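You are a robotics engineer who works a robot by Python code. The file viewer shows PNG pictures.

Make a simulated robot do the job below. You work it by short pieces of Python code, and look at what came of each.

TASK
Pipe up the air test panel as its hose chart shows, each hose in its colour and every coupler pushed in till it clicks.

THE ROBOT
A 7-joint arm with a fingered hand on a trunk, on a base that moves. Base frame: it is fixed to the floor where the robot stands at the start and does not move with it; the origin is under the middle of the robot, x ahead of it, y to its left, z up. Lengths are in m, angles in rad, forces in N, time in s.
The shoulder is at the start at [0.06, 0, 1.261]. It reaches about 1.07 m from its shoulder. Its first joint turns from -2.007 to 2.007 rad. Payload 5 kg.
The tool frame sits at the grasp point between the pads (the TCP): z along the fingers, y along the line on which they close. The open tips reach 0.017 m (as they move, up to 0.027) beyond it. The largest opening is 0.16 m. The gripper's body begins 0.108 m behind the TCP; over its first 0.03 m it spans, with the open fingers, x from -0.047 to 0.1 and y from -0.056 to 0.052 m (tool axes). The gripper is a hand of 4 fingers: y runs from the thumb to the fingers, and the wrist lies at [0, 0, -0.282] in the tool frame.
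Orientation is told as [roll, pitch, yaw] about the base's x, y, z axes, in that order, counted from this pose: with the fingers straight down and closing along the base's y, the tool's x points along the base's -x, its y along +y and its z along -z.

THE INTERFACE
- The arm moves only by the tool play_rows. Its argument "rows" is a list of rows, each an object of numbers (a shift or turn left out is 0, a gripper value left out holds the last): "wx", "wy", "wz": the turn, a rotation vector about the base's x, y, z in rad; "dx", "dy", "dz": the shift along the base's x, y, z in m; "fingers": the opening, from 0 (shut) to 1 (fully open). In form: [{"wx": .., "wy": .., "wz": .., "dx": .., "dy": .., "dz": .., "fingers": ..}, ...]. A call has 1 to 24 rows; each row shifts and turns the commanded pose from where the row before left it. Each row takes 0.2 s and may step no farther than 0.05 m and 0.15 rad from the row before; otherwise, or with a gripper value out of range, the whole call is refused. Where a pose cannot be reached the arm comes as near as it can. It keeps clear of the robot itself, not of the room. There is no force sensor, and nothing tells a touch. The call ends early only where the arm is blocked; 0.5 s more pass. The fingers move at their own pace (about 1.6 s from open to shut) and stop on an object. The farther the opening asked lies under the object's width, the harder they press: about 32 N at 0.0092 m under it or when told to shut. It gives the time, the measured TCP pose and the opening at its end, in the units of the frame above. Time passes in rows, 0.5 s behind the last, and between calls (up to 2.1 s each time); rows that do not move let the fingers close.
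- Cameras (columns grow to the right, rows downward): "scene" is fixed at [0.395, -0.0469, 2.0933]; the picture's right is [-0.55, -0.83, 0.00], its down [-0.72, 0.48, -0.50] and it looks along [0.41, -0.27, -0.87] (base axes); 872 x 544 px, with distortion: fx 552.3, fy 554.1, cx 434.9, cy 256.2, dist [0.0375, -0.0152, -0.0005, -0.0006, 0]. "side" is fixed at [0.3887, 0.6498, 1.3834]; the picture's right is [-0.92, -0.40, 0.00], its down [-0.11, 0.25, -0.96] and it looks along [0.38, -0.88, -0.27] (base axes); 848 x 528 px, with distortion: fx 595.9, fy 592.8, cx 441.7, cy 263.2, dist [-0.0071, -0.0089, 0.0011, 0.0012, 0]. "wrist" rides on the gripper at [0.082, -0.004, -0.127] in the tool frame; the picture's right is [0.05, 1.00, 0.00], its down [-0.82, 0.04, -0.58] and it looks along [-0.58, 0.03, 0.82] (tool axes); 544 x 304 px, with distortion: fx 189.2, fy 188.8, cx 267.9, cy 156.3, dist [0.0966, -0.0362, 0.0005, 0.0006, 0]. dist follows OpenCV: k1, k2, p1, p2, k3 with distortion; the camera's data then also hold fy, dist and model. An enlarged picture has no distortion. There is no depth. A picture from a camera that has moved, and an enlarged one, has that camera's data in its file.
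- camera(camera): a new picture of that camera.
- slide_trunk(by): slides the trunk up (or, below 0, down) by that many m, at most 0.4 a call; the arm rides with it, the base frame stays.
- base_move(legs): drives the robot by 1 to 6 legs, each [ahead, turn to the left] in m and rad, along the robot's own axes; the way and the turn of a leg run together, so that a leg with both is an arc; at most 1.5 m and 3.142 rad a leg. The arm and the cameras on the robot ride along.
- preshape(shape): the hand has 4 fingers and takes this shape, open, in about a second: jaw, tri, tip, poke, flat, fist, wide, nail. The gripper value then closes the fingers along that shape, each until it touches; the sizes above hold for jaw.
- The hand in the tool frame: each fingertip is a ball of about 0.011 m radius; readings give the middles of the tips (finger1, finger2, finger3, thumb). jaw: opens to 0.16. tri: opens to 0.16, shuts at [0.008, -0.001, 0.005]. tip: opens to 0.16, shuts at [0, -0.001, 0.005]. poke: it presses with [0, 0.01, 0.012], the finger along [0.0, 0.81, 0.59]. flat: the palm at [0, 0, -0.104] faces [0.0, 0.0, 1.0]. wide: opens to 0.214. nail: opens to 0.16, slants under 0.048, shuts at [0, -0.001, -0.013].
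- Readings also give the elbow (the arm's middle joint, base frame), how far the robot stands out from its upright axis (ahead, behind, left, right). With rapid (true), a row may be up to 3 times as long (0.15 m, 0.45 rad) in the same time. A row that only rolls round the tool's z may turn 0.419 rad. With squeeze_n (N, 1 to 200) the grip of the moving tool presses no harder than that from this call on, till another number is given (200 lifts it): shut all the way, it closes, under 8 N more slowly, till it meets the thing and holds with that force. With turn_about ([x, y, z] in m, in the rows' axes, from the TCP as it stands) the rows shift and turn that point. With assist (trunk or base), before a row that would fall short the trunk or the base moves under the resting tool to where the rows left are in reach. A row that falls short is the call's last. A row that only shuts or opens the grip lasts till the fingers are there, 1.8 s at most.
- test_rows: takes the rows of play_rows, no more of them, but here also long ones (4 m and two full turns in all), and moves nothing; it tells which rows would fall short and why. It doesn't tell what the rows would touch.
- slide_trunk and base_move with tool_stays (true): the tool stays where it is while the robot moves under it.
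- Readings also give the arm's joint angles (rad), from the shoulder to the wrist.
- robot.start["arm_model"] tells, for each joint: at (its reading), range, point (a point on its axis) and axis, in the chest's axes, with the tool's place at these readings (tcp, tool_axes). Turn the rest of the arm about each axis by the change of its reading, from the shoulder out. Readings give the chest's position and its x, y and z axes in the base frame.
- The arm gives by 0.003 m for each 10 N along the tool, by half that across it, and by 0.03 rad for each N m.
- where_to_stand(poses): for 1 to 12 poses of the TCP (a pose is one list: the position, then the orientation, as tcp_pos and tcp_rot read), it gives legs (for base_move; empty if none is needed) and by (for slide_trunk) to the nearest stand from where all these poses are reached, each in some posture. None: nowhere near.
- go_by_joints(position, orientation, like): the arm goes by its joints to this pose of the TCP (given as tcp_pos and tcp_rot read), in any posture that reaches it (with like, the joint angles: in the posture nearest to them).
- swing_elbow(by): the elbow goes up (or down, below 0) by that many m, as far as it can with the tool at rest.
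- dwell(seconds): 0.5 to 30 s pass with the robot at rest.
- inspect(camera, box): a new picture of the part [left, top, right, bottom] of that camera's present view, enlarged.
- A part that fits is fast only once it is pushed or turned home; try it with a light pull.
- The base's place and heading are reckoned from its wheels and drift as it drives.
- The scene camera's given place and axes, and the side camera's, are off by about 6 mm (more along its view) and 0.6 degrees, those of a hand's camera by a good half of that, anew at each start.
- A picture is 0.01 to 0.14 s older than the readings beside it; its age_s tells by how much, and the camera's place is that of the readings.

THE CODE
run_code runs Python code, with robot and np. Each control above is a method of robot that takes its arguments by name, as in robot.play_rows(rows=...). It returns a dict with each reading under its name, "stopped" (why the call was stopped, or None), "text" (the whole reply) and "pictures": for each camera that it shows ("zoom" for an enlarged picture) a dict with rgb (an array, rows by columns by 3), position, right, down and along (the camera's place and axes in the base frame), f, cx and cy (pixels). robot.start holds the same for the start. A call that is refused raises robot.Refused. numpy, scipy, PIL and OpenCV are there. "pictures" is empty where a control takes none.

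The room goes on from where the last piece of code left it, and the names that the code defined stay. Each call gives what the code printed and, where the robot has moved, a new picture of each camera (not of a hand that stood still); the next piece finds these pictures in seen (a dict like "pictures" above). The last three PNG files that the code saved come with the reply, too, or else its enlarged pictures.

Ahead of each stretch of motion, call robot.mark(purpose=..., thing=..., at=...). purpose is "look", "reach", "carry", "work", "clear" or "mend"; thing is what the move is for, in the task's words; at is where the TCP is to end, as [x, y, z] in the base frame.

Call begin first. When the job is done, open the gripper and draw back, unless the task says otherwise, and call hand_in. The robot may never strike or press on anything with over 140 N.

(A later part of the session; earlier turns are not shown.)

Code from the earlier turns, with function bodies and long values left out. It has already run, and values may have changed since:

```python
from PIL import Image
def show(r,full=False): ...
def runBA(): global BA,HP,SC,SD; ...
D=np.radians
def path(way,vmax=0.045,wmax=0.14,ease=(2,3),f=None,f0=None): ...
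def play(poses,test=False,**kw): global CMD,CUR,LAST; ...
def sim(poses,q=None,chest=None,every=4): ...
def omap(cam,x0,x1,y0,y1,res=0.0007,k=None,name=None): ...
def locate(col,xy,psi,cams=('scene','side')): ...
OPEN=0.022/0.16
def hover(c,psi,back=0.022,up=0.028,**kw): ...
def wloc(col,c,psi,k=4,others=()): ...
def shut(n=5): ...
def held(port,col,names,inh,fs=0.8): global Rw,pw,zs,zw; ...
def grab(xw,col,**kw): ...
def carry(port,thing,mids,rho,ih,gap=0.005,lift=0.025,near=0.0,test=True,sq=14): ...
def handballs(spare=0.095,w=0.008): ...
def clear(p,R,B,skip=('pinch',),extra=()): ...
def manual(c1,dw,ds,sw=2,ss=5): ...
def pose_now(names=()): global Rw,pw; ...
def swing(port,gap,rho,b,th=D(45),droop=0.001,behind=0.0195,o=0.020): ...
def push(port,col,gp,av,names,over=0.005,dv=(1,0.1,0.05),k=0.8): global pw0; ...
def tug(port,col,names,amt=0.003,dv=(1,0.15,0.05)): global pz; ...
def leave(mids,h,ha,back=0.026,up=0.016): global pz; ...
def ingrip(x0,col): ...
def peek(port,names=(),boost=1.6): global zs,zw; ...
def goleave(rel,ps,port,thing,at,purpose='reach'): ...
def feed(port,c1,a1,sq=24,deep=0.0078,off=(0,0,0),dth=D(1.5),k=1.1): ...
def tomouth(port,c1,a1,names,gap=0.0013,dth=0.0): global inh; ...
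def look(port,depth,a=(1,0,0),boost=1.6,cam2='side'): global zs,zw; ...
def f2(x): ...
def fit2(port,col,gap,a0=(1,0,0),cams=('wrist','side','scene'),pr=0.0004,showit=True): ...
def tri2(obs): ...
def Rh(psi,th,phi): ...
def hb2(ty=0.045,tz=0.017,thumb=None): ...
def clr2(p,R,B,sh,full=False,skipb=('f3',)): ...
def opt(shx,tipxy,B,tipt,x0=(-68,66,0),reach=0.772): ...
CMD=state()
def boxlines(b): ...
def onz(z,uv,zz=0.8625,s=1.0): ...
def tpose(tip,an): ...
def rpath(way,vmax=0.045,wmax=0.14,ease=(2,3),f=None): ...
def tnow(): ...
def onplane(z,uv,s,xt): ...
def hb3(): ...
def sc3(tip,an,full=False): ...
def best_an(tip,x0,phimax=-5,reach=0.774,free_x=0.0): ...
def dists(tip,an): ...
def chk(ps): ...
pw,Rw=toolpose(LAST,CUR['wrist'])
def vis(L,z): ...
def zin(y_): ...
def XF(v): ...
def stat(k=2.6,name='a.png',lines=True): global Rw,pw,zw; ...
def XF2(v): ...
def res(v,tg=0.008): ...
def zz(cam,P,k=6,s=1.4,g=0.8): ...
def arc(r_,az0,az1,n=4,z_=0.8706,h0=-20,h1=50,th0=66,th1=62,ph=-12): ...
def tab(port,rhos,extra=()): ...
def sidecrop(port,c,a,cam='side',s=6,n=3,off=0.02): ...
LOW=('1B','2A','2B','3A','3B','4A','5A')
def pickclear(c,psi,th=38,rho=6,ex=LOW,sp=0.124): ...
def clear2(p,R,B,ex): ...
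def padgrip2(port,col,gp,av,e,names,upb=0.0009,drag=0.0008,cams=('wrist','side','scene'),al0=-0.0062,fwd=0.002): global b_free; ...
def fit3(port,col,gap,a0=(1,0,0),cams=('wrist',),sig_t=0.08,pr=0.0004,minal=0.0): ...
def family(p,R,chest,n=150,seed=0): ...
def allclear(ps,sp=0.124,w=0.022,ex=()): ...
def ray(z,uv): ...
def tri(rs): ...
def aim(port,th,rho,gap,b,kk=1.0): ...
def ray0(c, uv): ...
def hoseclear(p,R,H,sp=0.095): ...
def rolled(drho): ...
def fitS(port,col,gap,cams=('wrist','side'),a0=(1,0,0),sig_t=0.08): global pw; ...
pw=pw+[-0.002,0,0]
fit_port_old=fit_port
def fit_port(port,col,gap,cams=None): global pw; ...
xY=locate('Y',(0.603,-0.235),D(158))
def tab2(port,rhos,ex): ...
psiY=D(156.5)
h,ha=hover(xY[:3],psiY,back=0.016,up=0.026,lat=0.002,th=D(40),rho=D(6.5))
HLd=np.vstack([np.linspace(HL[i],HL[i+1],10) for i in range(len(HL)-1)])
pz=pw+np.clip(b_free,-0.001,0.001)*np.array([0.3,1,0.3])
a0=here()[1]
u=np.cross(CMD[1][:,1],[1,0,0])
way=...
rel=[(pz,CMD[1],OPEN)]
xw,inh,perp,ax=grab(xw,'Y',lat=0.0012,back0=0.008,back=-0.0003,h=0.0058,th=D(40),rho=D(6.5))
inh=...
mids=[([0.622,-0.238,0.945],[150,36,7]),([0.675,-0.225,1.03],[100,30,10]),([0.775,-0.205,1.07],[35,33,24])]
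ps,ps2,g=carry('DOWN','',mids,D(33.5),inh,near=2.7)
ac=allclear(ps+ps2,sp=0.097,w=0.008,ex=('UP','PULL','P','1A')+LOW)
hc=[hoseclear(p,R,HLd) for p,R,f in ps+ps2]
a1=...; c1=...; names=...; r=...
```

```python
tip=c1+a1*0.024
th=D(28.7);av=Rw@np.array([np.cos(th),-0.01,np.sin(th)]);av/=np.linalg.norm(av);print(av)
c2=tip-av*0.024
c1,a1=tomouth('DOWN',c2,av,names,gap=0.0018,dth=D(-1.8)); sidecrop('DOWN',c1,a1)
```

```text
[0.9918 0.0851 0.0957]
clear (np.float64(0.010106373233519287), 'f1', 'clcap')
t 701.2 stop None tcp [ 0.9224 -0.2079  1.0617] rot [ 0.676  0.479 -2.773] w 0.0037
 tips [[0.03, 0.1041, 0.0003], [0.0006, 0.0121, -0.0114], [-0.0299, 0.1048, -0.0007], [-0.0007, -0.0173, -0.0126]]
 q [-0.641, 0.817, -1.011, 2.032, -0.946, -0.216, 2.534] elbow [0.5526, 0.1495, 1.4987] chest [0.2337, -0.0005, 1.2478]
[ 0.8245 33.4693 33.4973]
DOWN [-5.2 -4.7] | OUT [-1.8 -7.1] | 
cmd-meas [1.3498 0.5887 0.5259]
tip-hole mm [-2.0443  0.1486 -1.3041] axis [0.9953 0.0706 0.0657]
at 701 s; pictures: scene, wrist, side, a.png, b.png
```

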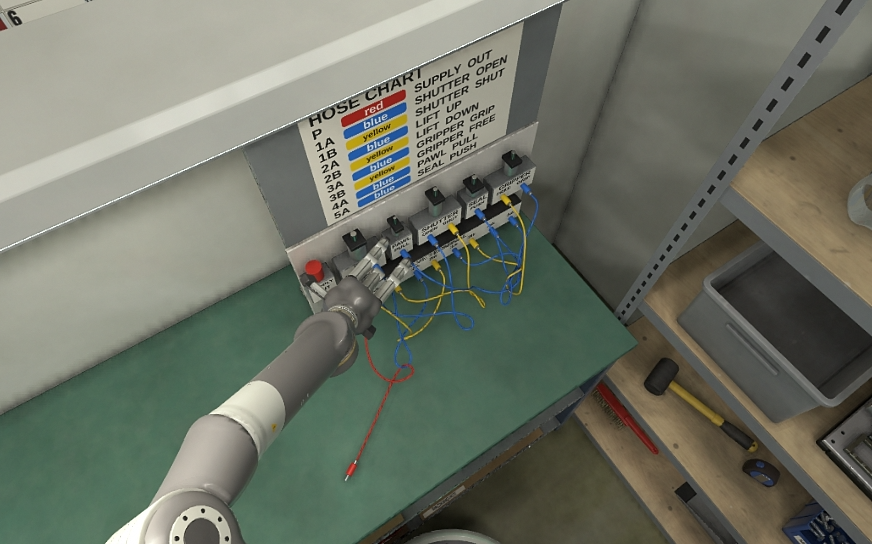

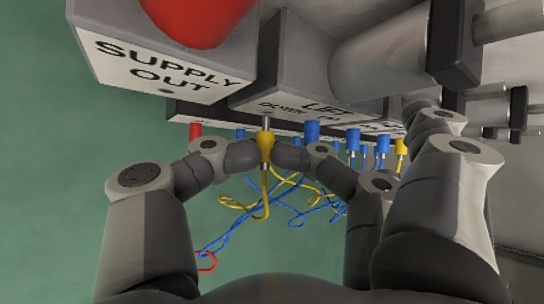

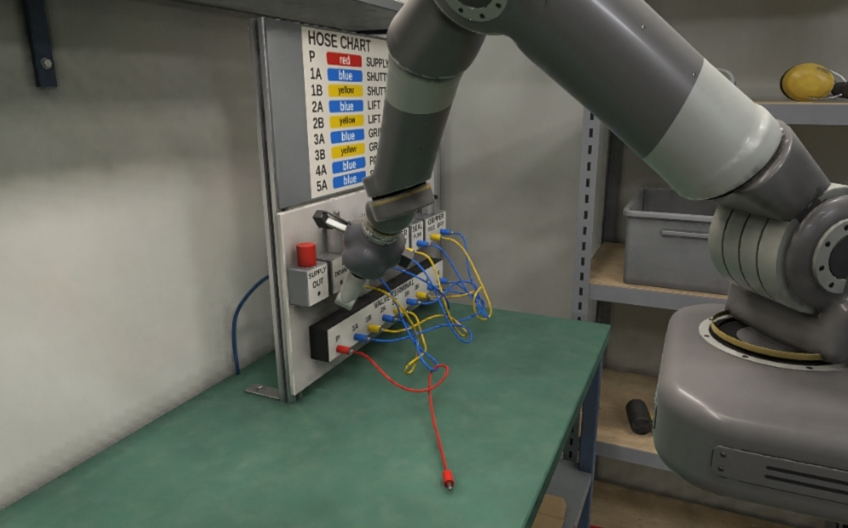

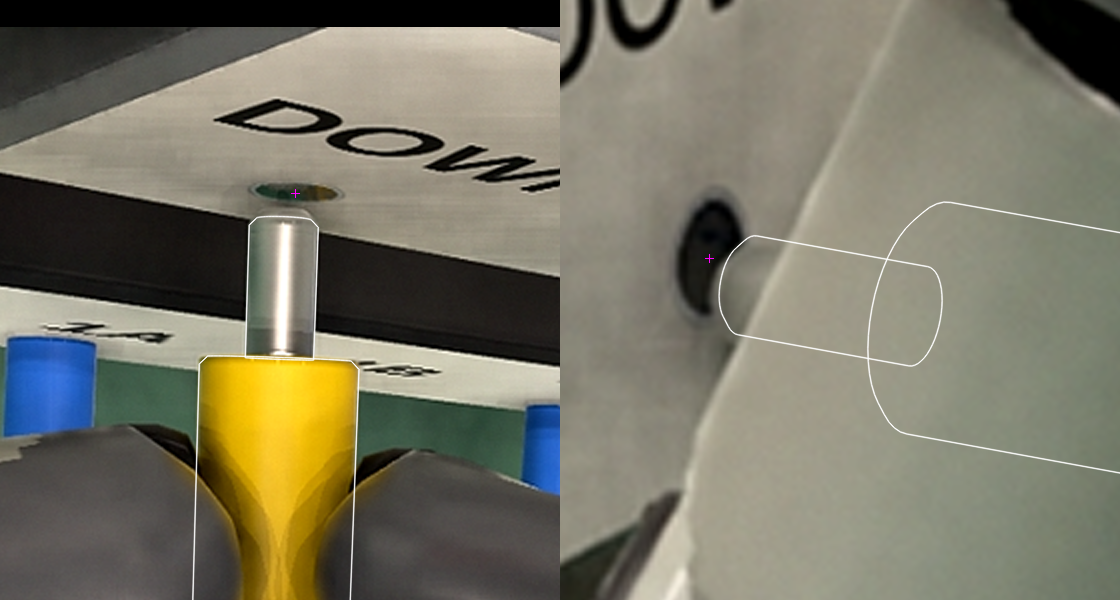

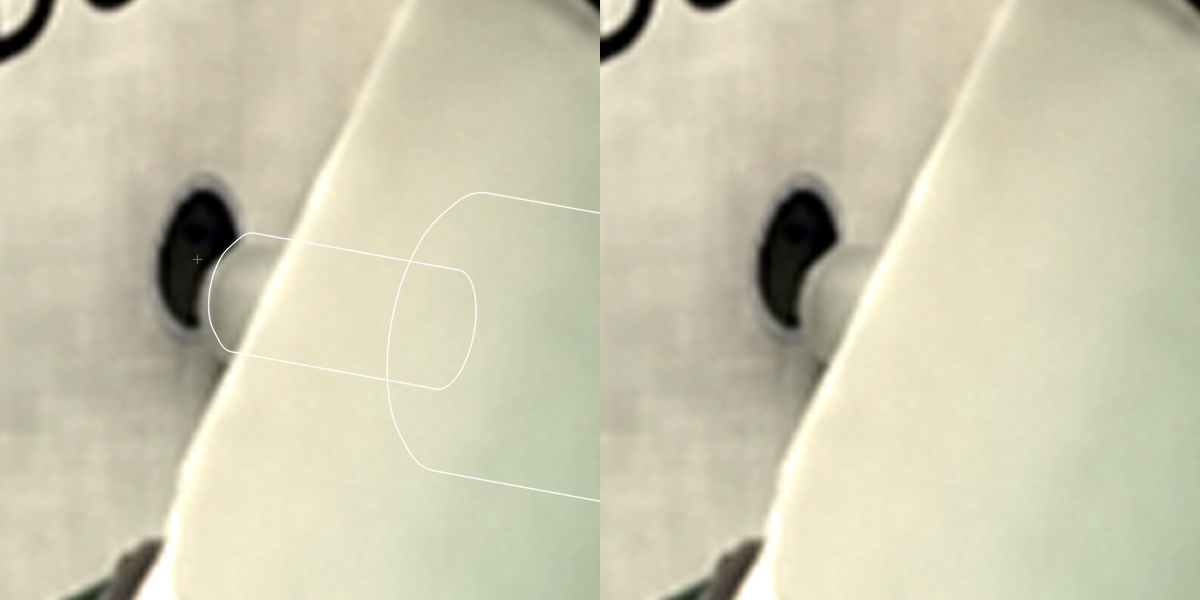

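```python
c2=manual(c1,(-1,1),(-3,8));print((c2+a1*0.024-HP['DOWN'])*1000)
inh=(Rw.T@(c2-pw),Rw.T@a1)
r=play([(CMD[0]+[0.0003,0,0.0013],CMD[1],None)]);show(r)
c1,a1=peek('DOWN',names); sidecrop('DOWN',c1,a1)
```

```text
shift mm [ 0.1042  0.0061 -0.4559] resid px [-1.9372 -2.1999  1.7523 -0.8604]
[-1.9401  0.1547 -1.7599]
t 701.6 stop None tcp [ 0.9227 -0.2073  1.0644] rot [ 0.674  0.481 -2.776] w 0.0037
 tips [[0.0298, 0.1041, -0.0014], [0.0006, 0.0121, -0.0114], [-0.0299, 0.1048, -0.0007], [-0.0007, -0.0173, -0.0126]]
 q [-0.639, 0.812, -1.009, 2.032, -0.951, -0.215, 2.534] elbow [0.5487, 0.1493, 1.4981] chest [0.2336, -0.0004, 1.2478]
DOWN [ -0.9 -11.1] | OUT [ -1.7 -17. ] | 
cmd-meas [1.7265 0.5338 0.6689]
tip-hole mm [-2.0098  0.1737 -0.5463] axis [0.9953 0.0689 0.0679]
at 702 s; pictures: scene, wrist, side, a.png, b.png
```

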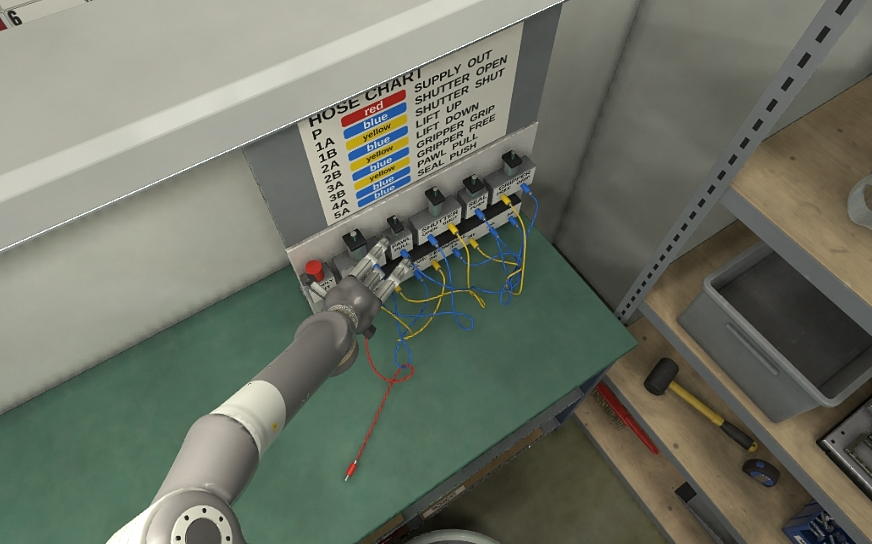

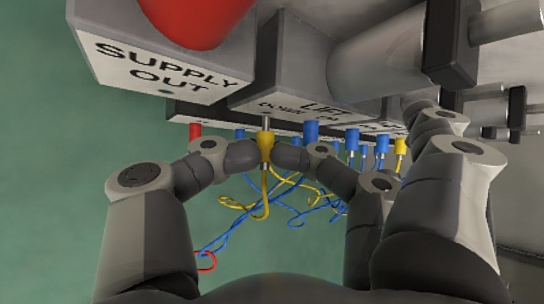

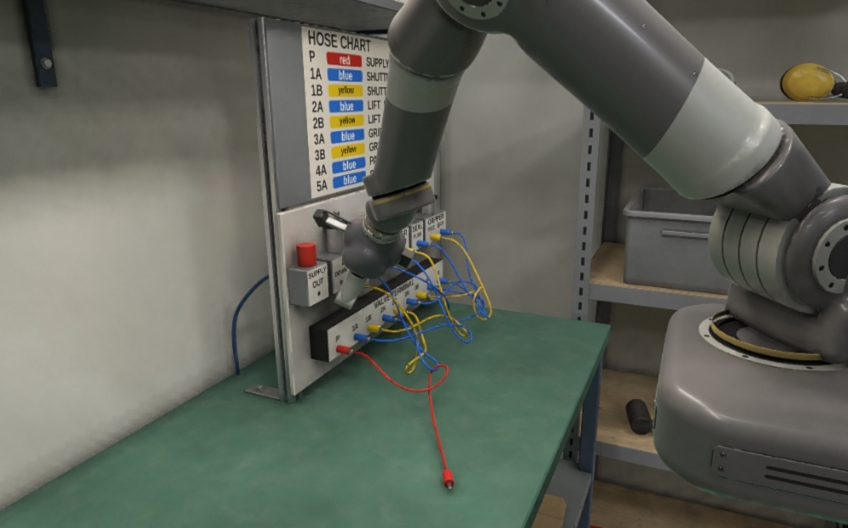

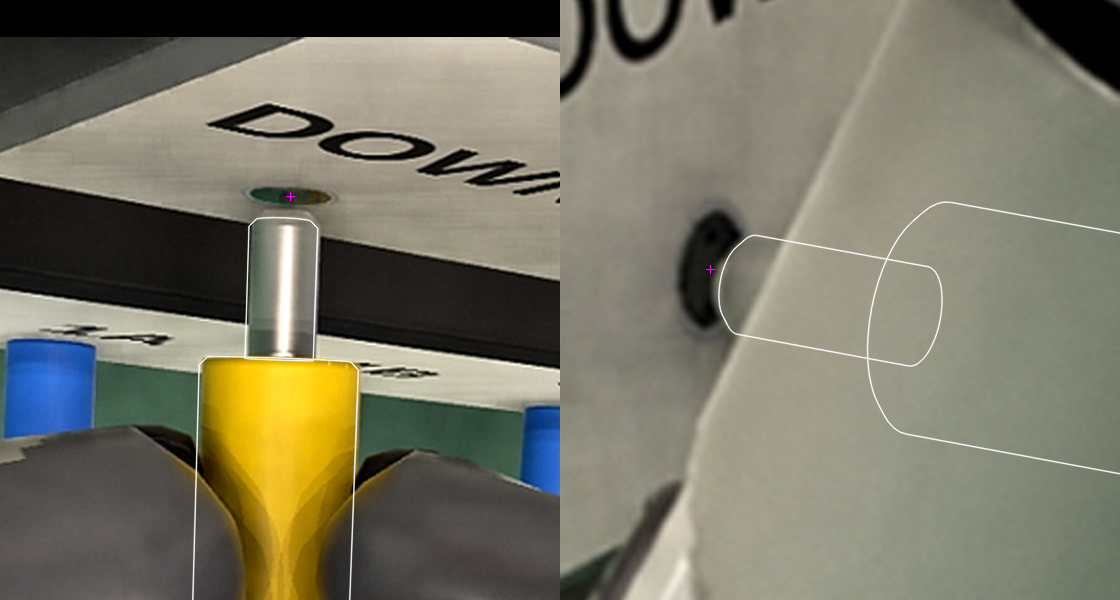

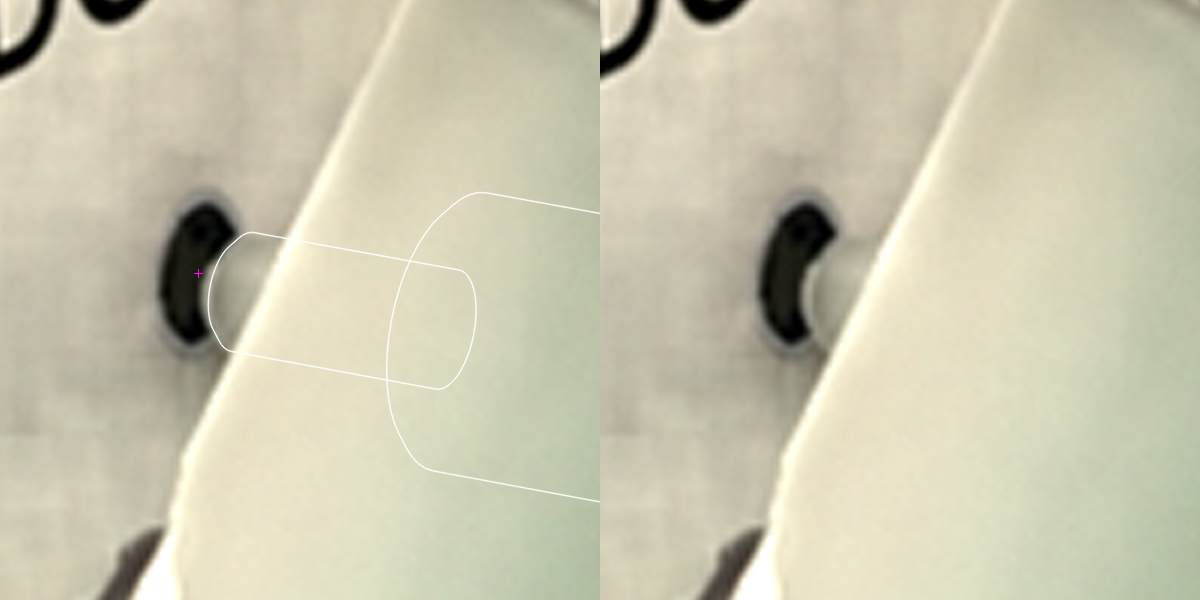

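```python
names=['OUT']
feed('DOWN',c1,a1,sq=22,deep=0.007,dth=D(1.5),k=1.0)
pose_now(names); look('DOWN',0.005)
```

```text
t 703.8 stop None tcp [ 0.9302 -0.2059  1.0682] rot [ 0.686  0.496 -2.762] w 0.0035
 tips [[0.03, 0.0959, 0.0037], [0.0006, 0.0121, -0.0114], [-0.0298, 0.0961, 0.0037], [-0.0007, -0.0173, -0.0126]]
 q [-0.648, 0.834, -1.025, 2.019, -0.911, -0.241, 2.525] elbow [0.5521, 0.157, 1.4901] chest [0.2335, 0.0006, 1.2474]
OUT [ -5.7 -12.4] | 
cmd-meas [ 2.8551  0.929  -0.5362]
in hand [-1.8021 -3.5853  1.8467]
at 704 s; pictures: scene, wrist, side, a.png
```

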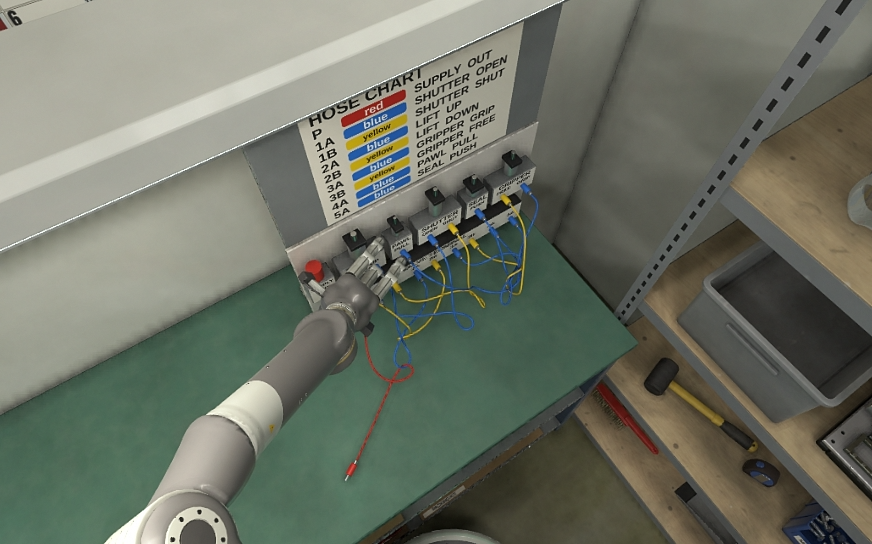

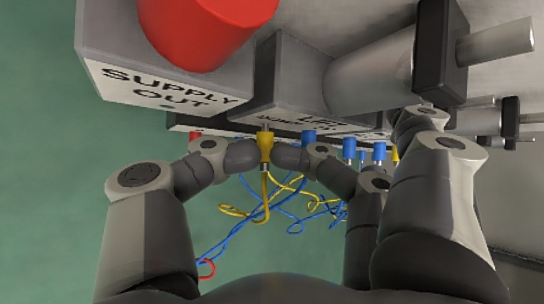

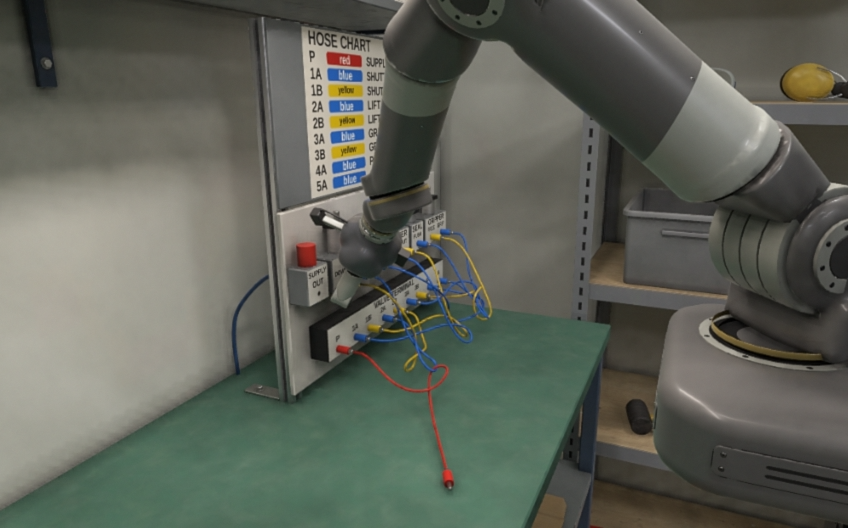

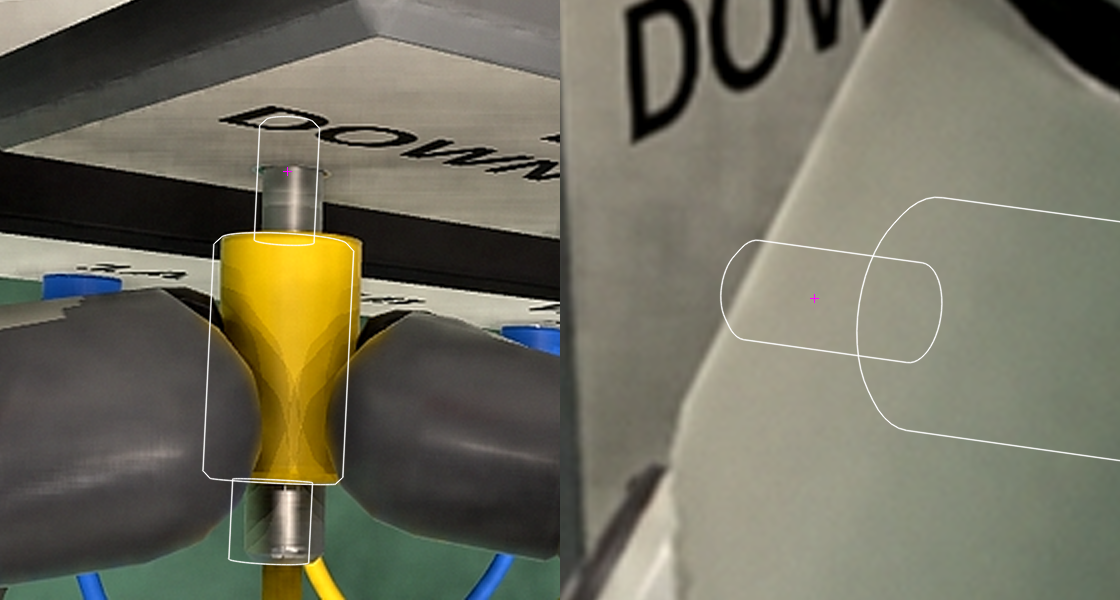

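```python
ps=swing('DOWN',0.0064,D(36.8),b=[0.0012,0.0008,0.001],th=D(52),droop=0.0013,behind=0.0185)
ac=allclear([(p-[0.0015,0.0008,0.0005],R,f) for p,R,f in ps],sp=0.124,ex=('UP','PULL'));print(ac,[round(clear(p,R,handballs(0.11),extra=('UP',))[0]*1000) for p,R,f in ps]);q=sim(ps,every=2)
if min(c[0] for c in ac)>2:
    r=play(ps); show(r)
    fit_port=fit_port_old;FC=('wrist','side'); pose_now(names); gp,av,e=fit_port('DOWN','Y',0.0064,FC)
```

```text
[(10, 'clcap'), (11, 'clcap'), (13, 'cpcap'), (14, 'lift'), (13, 'lift')] [3, 4, 7, 10, 12]
0 [-0.64  0.83 -1.02  2.02 -0.91 -0.25  2.53] 0.0 elbow [0.55 0.15 1.49] wrist [ 0.77 -0.08  1.26]
2 [-0.74  1.04 -1.19  2.1  -0.48 -0.6   2.45] 0.0 elbow [0.57 0.2  1.43] wrist [ 0.74 -0.09  1.23]
4 [-0.74  1.17 -1.2   2.16 -0.15 -0.87  2.38] 0.0 elbow [0.59 0.22 1.39] wrist [ 0.71 -0.11  1.2 ]
t 706.0 stop None tcp [ 0.9351 -0.2107  1.0581] rot [ 0.882  0.682 -2.494] w 0.02
 tips [[0.0304, 0.1249, -0.0148], [-0.0005, 0.0209, -0.0113], [-0.0299, 0.1249, -0.0155], [0.0002, -0.0215, -0.0134]]
 q [-0.742, 1.173, -1.203, 2.164, -0.155, -0.86, 2.386] elbow [0.5853, 0.2184, 1.3864] chest [0.2335, -0.0002, 1.2473]
OUT [  2.9 -19.6] | 
cmd-meas [1.3209 0.2583 0.6892]
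gap 6.1 yaw 3.4 pitch 2.8 inplane 4.3| pinch-axis up 0.7 y -0.7 along -6.0| pinch-hole [-24.0861  -0.6272  -1.1584] nuis [0.0041 0.0123 0.0543 0.047 ] [410, 145]
at 706 s; pictures: scene, wrist, side, a.png
```

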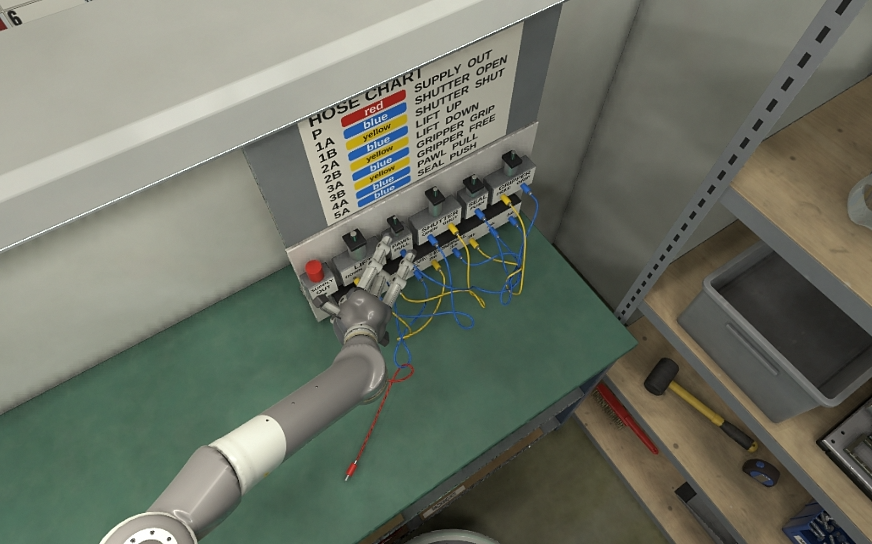

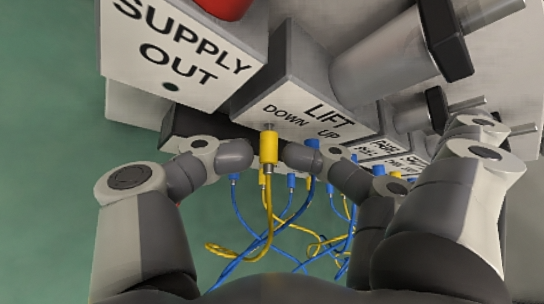

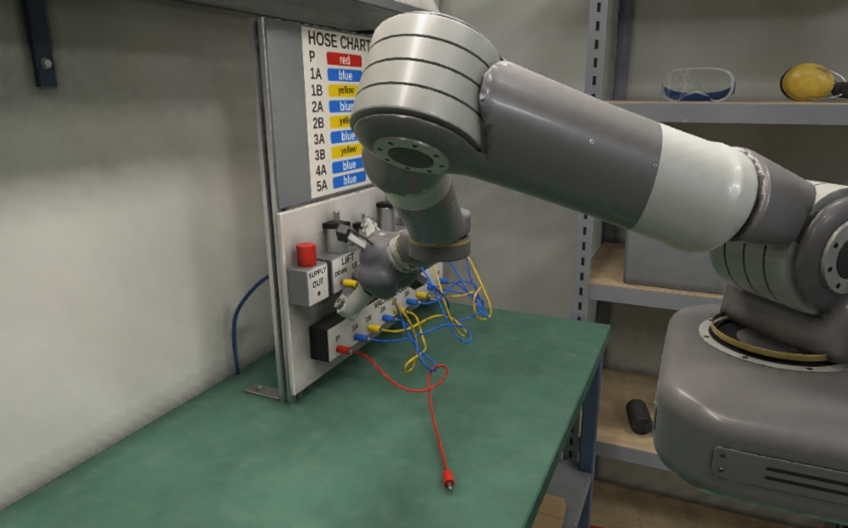

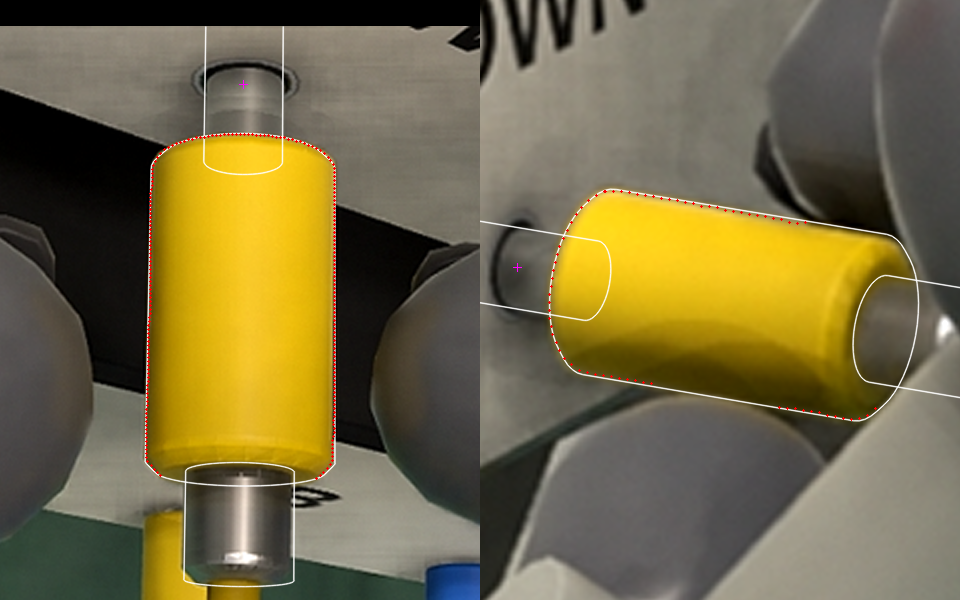

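```python
gp,av,e=padgrip2('DOWN','Y',gp,av,e,names,upb=0.0005,drag=0.0005,cams=FC)
```

```text
t 707.6 stop None tcp [ 0.9344 -0.2108  1.0579] rot [ 0.883  0.679 -2.498] w 0.0091
 tips [[0.0298, 0.1076, -0.0019], [0.0, 0.0139, -0.0132], [-0.0298, 0.1071, -0.0023], [-0.0003, -0.0161, -0.0146]]
 q [-0.74, 1.171, -1.203, 2.161, -0.157, -0.857, 2.386] elbow [0.5852, 0.2165, 1.387] chest [0.2332, -0.0005, 1.2473]
OUT [  1.  -20.3] | 
cmd-meas [2.9553 1.7456 1.7048]
gap 6.2 yaw 1.9 pitch 1.0 inplane 1.9| pinch-axis up 0.2 y -0.7 along -6.9| pinch-hole [-25.141   -0.1989  -0.7153] nuis [-0.0749 -0.0419  0.075  -0.0389] [219, 84]
at 708 s; pictures: scene, wrist, side, a.png
```

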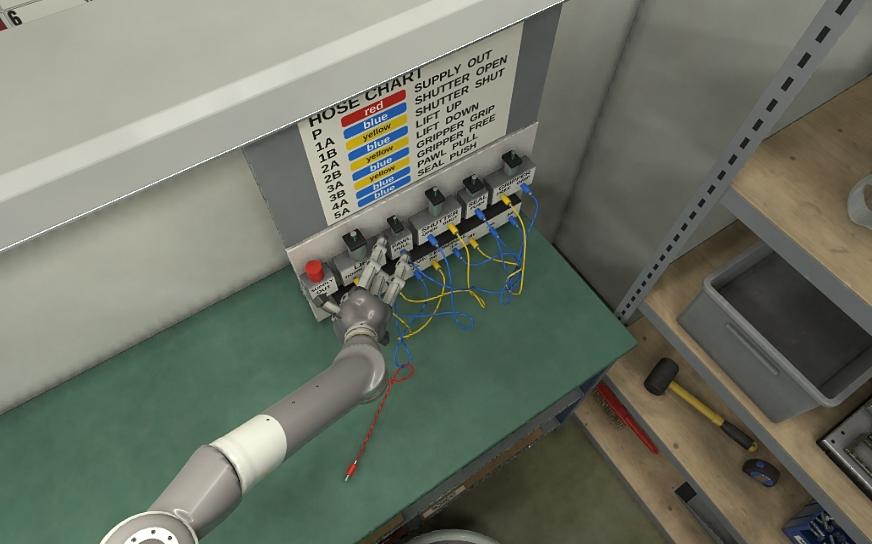

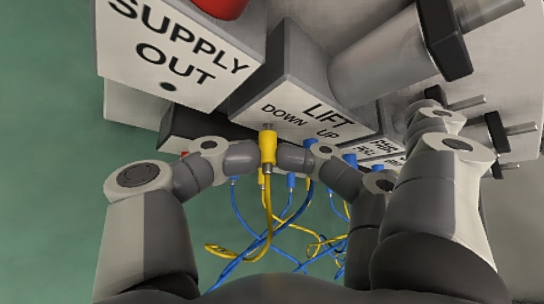

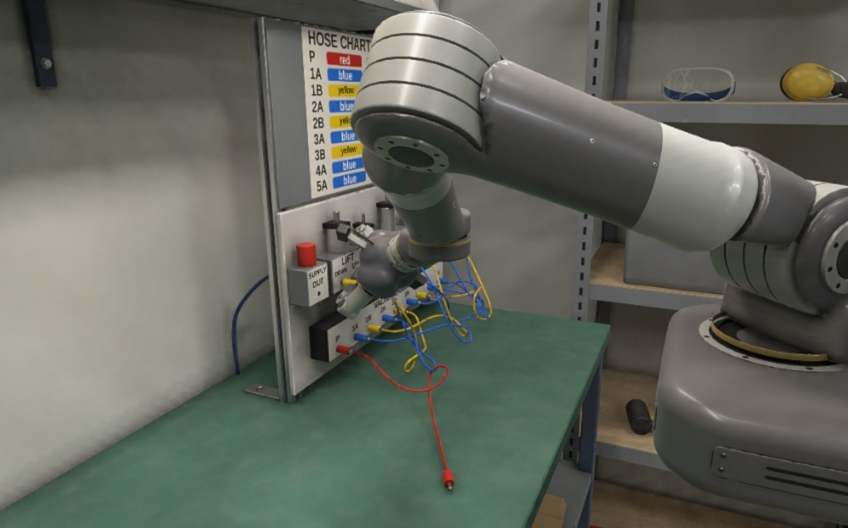

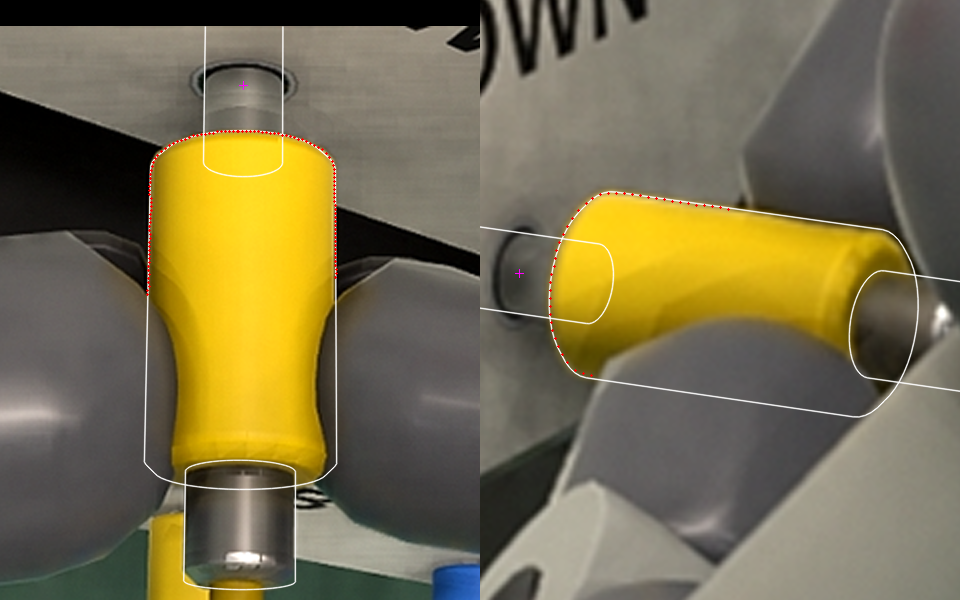

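```python
gp,av,e=push('DOWN','Y',gp,av,names,over=0.008,dv=(1,0.08,0.02),k=0.6)
```

```text
t 708.7 stop None tcp [ 0.9427 -0.2106  1.057 ] rot [ 0.882  0.679 -2.5  ] w 0.0092
 tips [[0.0287, 0.0972, 0.0039], [0.0, 0.0139, -0.0132], [-0.0299, 0.0939, 0.0032], [-0.0005, -0.0161, -0.015]]
 q [-0.737, 1.178, -1.201, 2.135, -0.173, -0.833, 2.398] elbow [0.5861, 0.218, 1.3807] chest [0.2326, -0.0005, 1.2474]
OUT [ -1.3 -11.9] | 
cmd-meas [7.8737 3.1238 3.0427]
hand moved [ 8.2903  0.2233 -0.7945]
gap -0.8 yaw 0.8 pitch -0.3 inplane 0.2| pinch-axis up -1.1 y -1.2 along -5.9| pinch-hole [-17.055    0.0622  -1.4562] nuis [-0.5837 -0.0981  0.2108 -0.073 ] [214, 76]
at 709 s; pictures: scene, wrist, side, a.png
```

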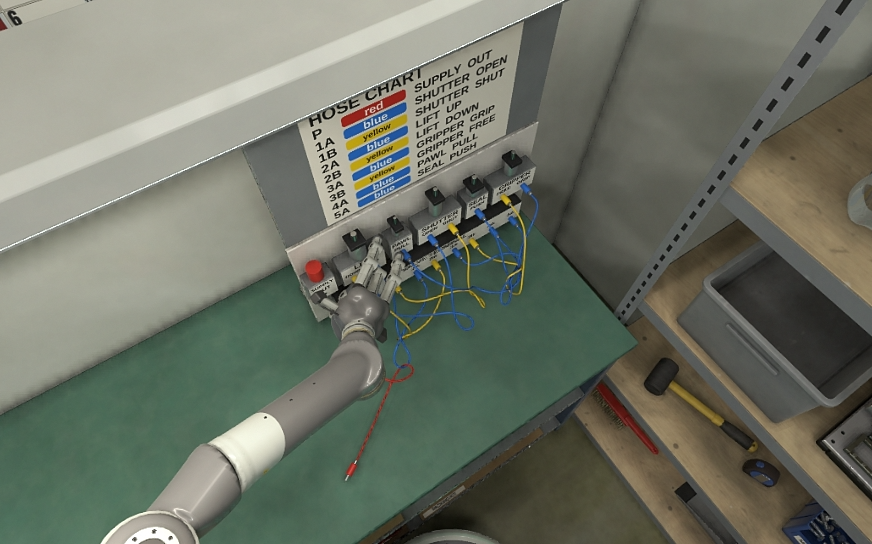

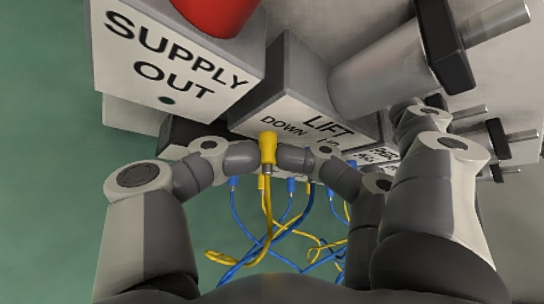

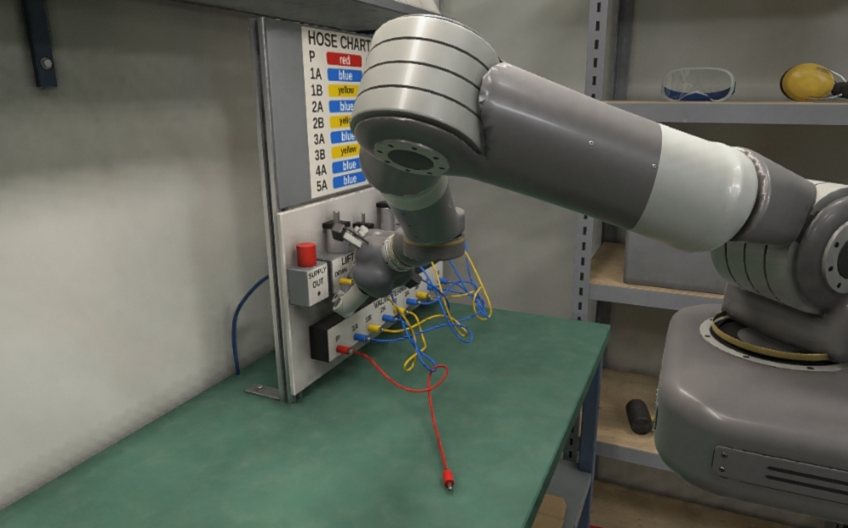

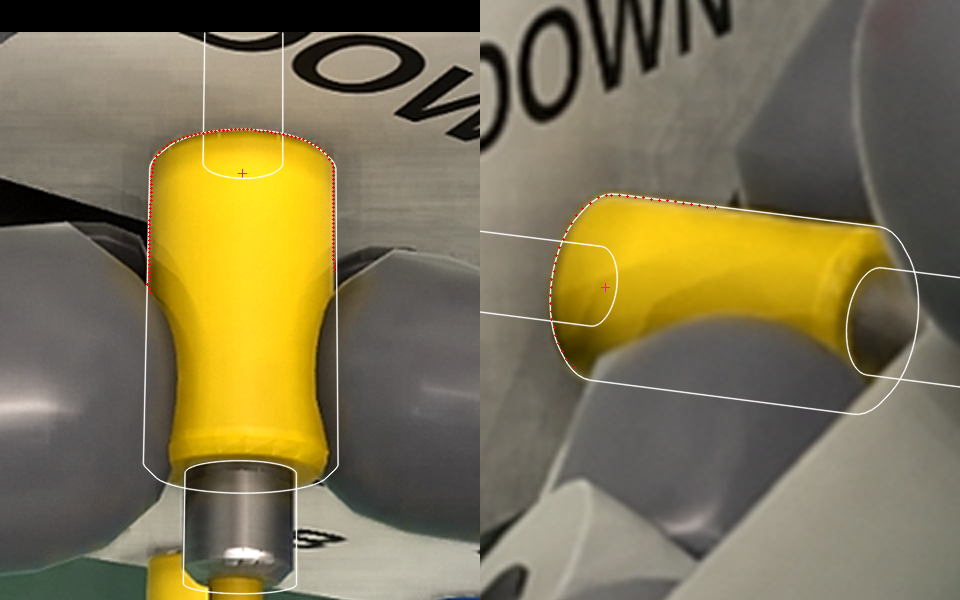

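```python
pw=pw+[-0.001,0.0003,0.0008]
gp,av,e=tug('DOWN','Y',names)
im=omap('scene',0.56,0.98,-0.42,0.10,res=0.0006,name='b.png')
Image.fromarray(zz('side',[0.80,-0.2,0.93],4,1.3)).save('c.png')
```

```text
t 709.5 stop None tcp [ 0.9411 -0.2109  1.0593] rot [ 0.884  0.682 -2.488] w 0.0072
 tips [[0.0299, 0.0956, 0.0037], [0.0, 0.0149, -0.0123], [-0.0299, 0.0939, 0.0032], [0.0001, -0.0154, -0.015]]
 q [-0.731, 1.171, -1.201, 2.149, -0.159, -0.86, 2.386] elbow [0.5866, 0.216, 1.3864] chest [0.2337, 0.0009, 1.2469]
OUT [  1.2 -18.2] | 
cmd-meas [-2.8042  0.1171 -0.3524]
gap -0.5 yaw 1.4 pitch -0.1 inplane 0.8| pinch-axis up 0.4 y 0.6 along -7.3| pinch-hole [-18.7973  -0.7626   0.6705] nuis [ 0.3014  0.033   0.043  -0.0671] [220, 85]
at 710 s; pictures: scene, wrist, side, a.png, b.png, c.png
```

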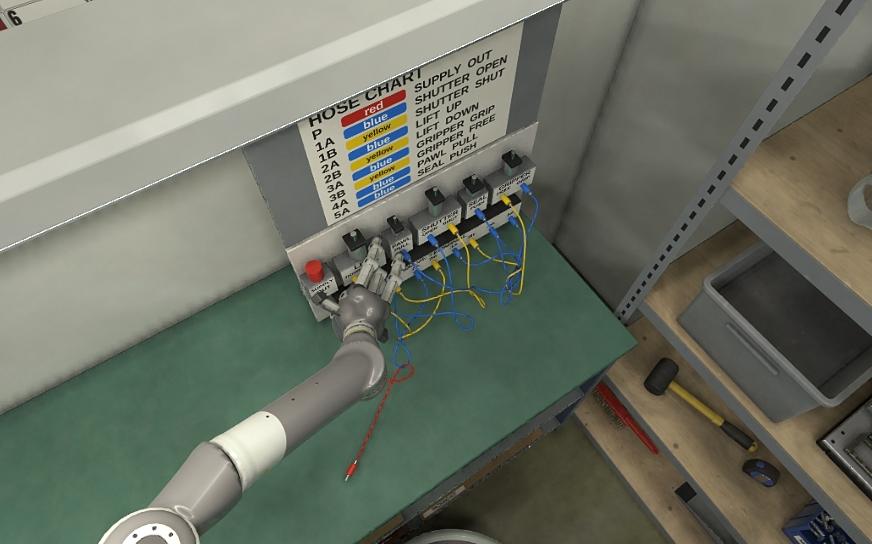

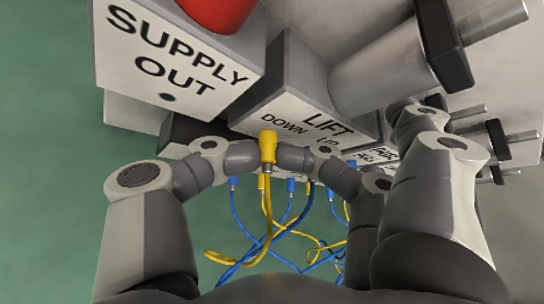

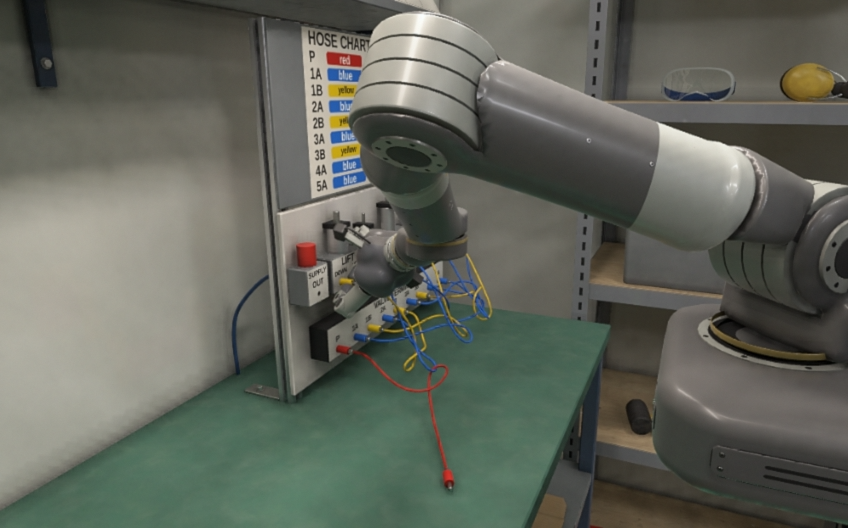

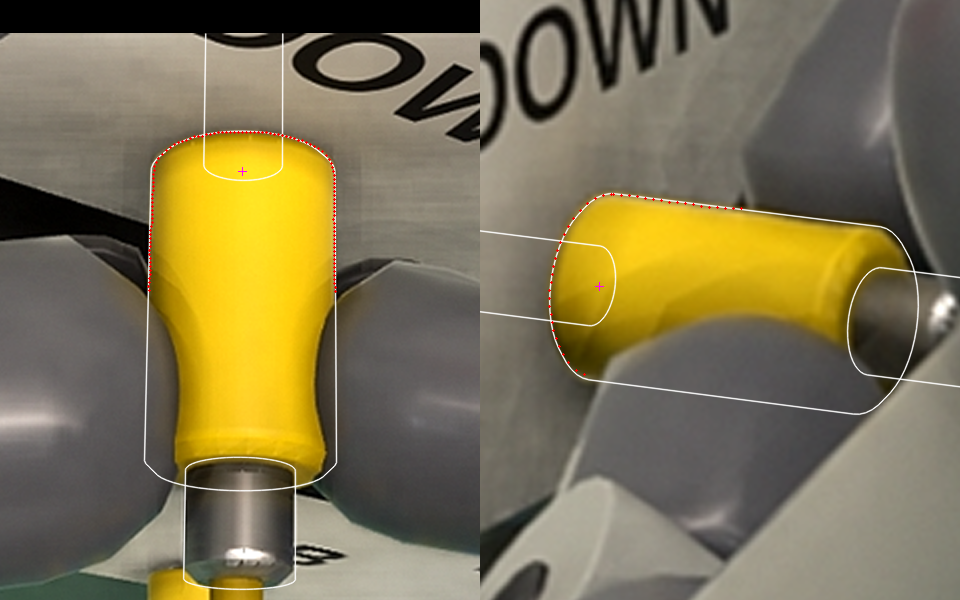

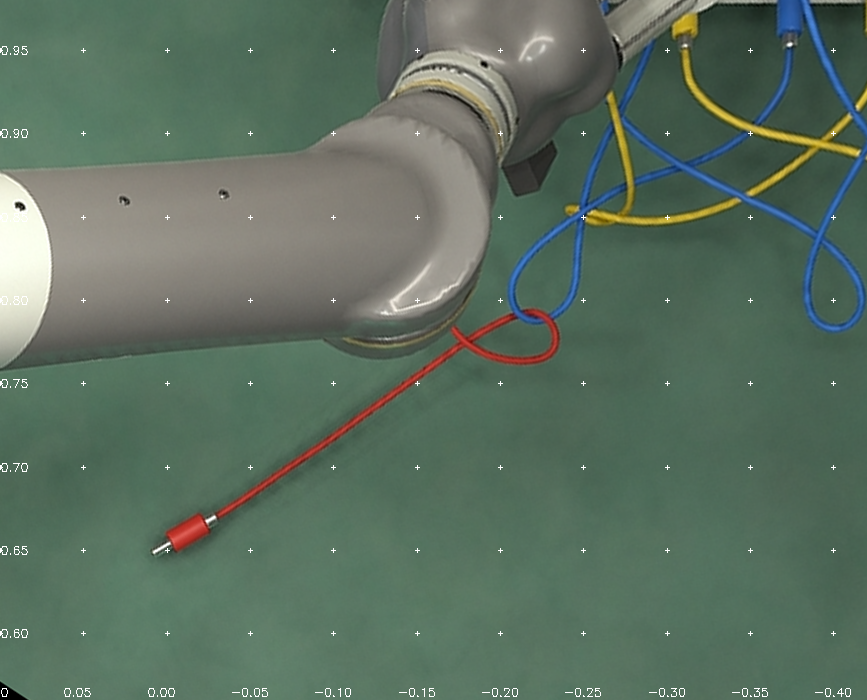

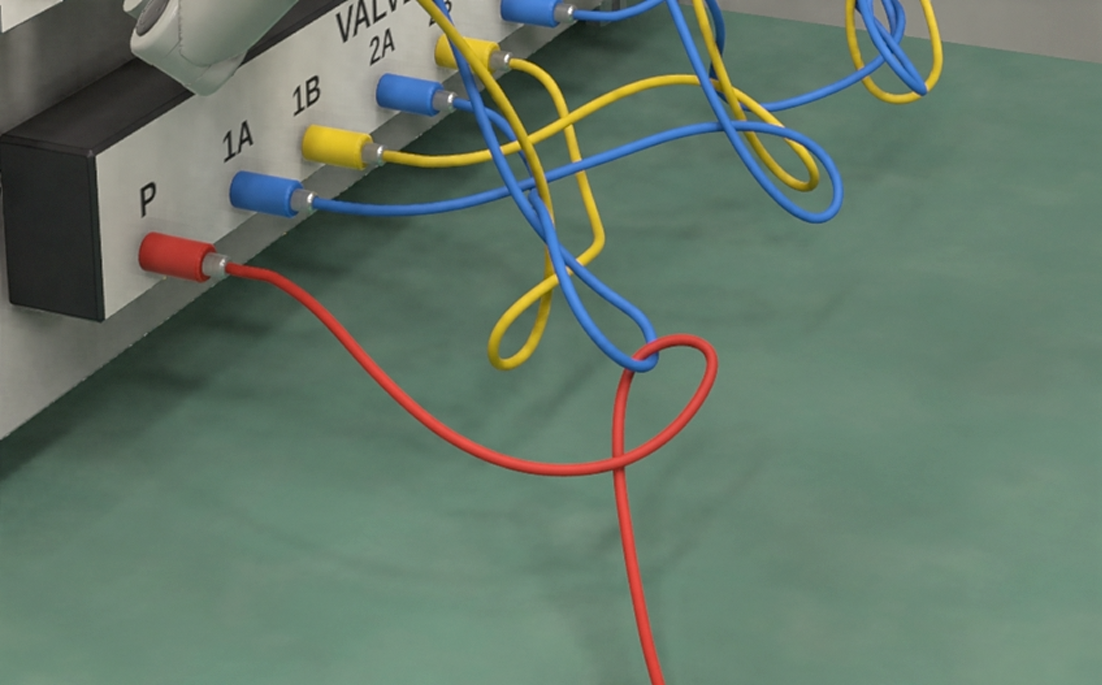

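```python
print(np.round(robot.start['arm_model']['range'],3))
xR=locate('R',(0.660,-0.012),D(121))
tab2('OUT',(40,44,47,50,53,56),('DOWN','UP','P'))
psiR=xR[3]
h,ha=hover(xR[:3],psiR,back=0.016,up=0.026,lat=0.002)
rel,ps=leave([([0.865,-0.165,1.09],[10,45,30]),([0.765,-0.085,1.05],[58,33,15]),([0.682,-0.042,0.95],[112,35,7])],h,ha)
q=sim(ps,every=3)
ac=allclear(ps,ex=('DOWN','UP','PULL','P','1A')+LOW);print(len(ps),ac)
print([round(clear2(p,R,handballs(0.124,0.022),('DOWN',))[0]*1000) for p,R,f in ps[:8]])
print([hoseclear(p,R,HLd,0.124)[0] for p,R,f in ps])
r=play(rel+ps,test=True)
```

```text
[[-1.955  1.955]
 [-0.314  2.705]
 [-2.566  2.566]
 [ 0.035  2.566]
 [-2.862  2.862]
 [-2.862  2.862]
 [-3.002  3.002]]
coupler [ 0.6604 -0.0125  0.8674] 119.30567023804598 0.00030675883761556807 [195, 261]
40   1 nail1/cl (38) |  -8 f1/clcap (47) |   3 nail1/cl (37) |  -6 f1/clcap (46) |  -1 nail1/cl (23) |  -9 f1/clcap (32)
44   6 nail1/cl (42) |  -2 f1/clcap (49) |   8 nail1/cl (41) |   0 f1/clcap (48) |   5 nail1/cl (27) |  -7 f1/clcap (35)
47  10 f1/knob (46) |   4 f1/clcap (50) |  11 nail1/clcap (44) |   6 f1/clcap (49) |   9 nail1/cl (30) |  -1 f1/clcap (37)
50   7 f1/knob (49) |  11 f1/clcap (51) |  10 f1/knob (48) |  13 f1/clcap (51) |  12 f3/lift (34) |   6 f1/clcap (38)
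53   5 f1/knob (52) |  18 f1/clcap (53) |   7 f1/knob (51) |  19 f1/clcap (52) |  10 f1/knob (37) |  12 f1/clcap (39)
56   3 f1/knob (55) |  24 f1/clcap (54) |   5 f1/knob (55) |  26 f1/clcap (53) |   7 f1/knob (41) |  19 f1/clcap (40)
0 [-0.76  1.15 -1.22  2.19 -0.17 -0.88  2.38] 0.0 elbow [0.58 0.22 1.39] wrist [ 0.7 -0.1  1.2]
3 [-0.82  0.83 -1.32  2.38 -0.6  -0.98  2.42] 0.0 elbow [0.52 0.19 1.5 ] wrist [ 0.64 -0.11  1.27]
6 [-0.69  0.73 -1.31  2.37 -0.96 -1.24  2.41] 0.0 elbow [0.52 0.14 1.53] wrist [ 0.62 -0.15  1.29]
9 [-0.52  0.76 -1.21  2.29 -1.14 -1.51  2.29] 0.0 elbow [0.55 0.11 1.52] wrist [ 0.64 -0.19  1.27]
12 [-0.39  0.86 -1.1   2.17 -1.26 -1.71  2.12] 0.0 elbow [0.59 0.09 1.48] wrist [ 0.67 -0.22  1.24]
15 [-0.37  1.03 -1.01  2.05 -1.34 -1.8   1.91] 0.0 elbow [0.63 0.09 1.43] wrist [ 0.71 -0.2   1.19]
18 [-0.34  1.17 -0.91  1.97 -1.33 -1.8   1.8 ] 0.0 elbow [0.65 0.1  1.37] wrist [ 0.73 -0.19  1.12]
19 [(4, 'DOWN'), (23, 'DOWN'), (46, 'clcap'), (54, 'clcap'), (57, 'clcap'), (61, 'clcap'), (63, 'lift'), (59, 'DOWN'), (57, 'DOWN'), (62, 'DOWN'), (73, 'DOWN'), (89, 'sup'), (95, 'sup'), (108, 'sup'), (110, 'bench'), (87, 'bench'), (59, 'bench'), (38, 'bench'), (27, 'bench')]
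[5, 25, 55, 78, 90, 78, 67, 60]
[33, 52, 83, 81, 73, 66, 64, 67, 77, 91, 107, 111, 110, 112, 114, 111, 93, 78, 71]
every row is in reach
fingertips at the last pose, as now bent (base frame): [[0.736, 0.039, 0.92], [0.683, -0.029, 0.905], [0.762, -0.001, 0.883], [0.657, -0.046, 0.904]]
at 710 s; pictures: scene, wrist, side, a.png
```

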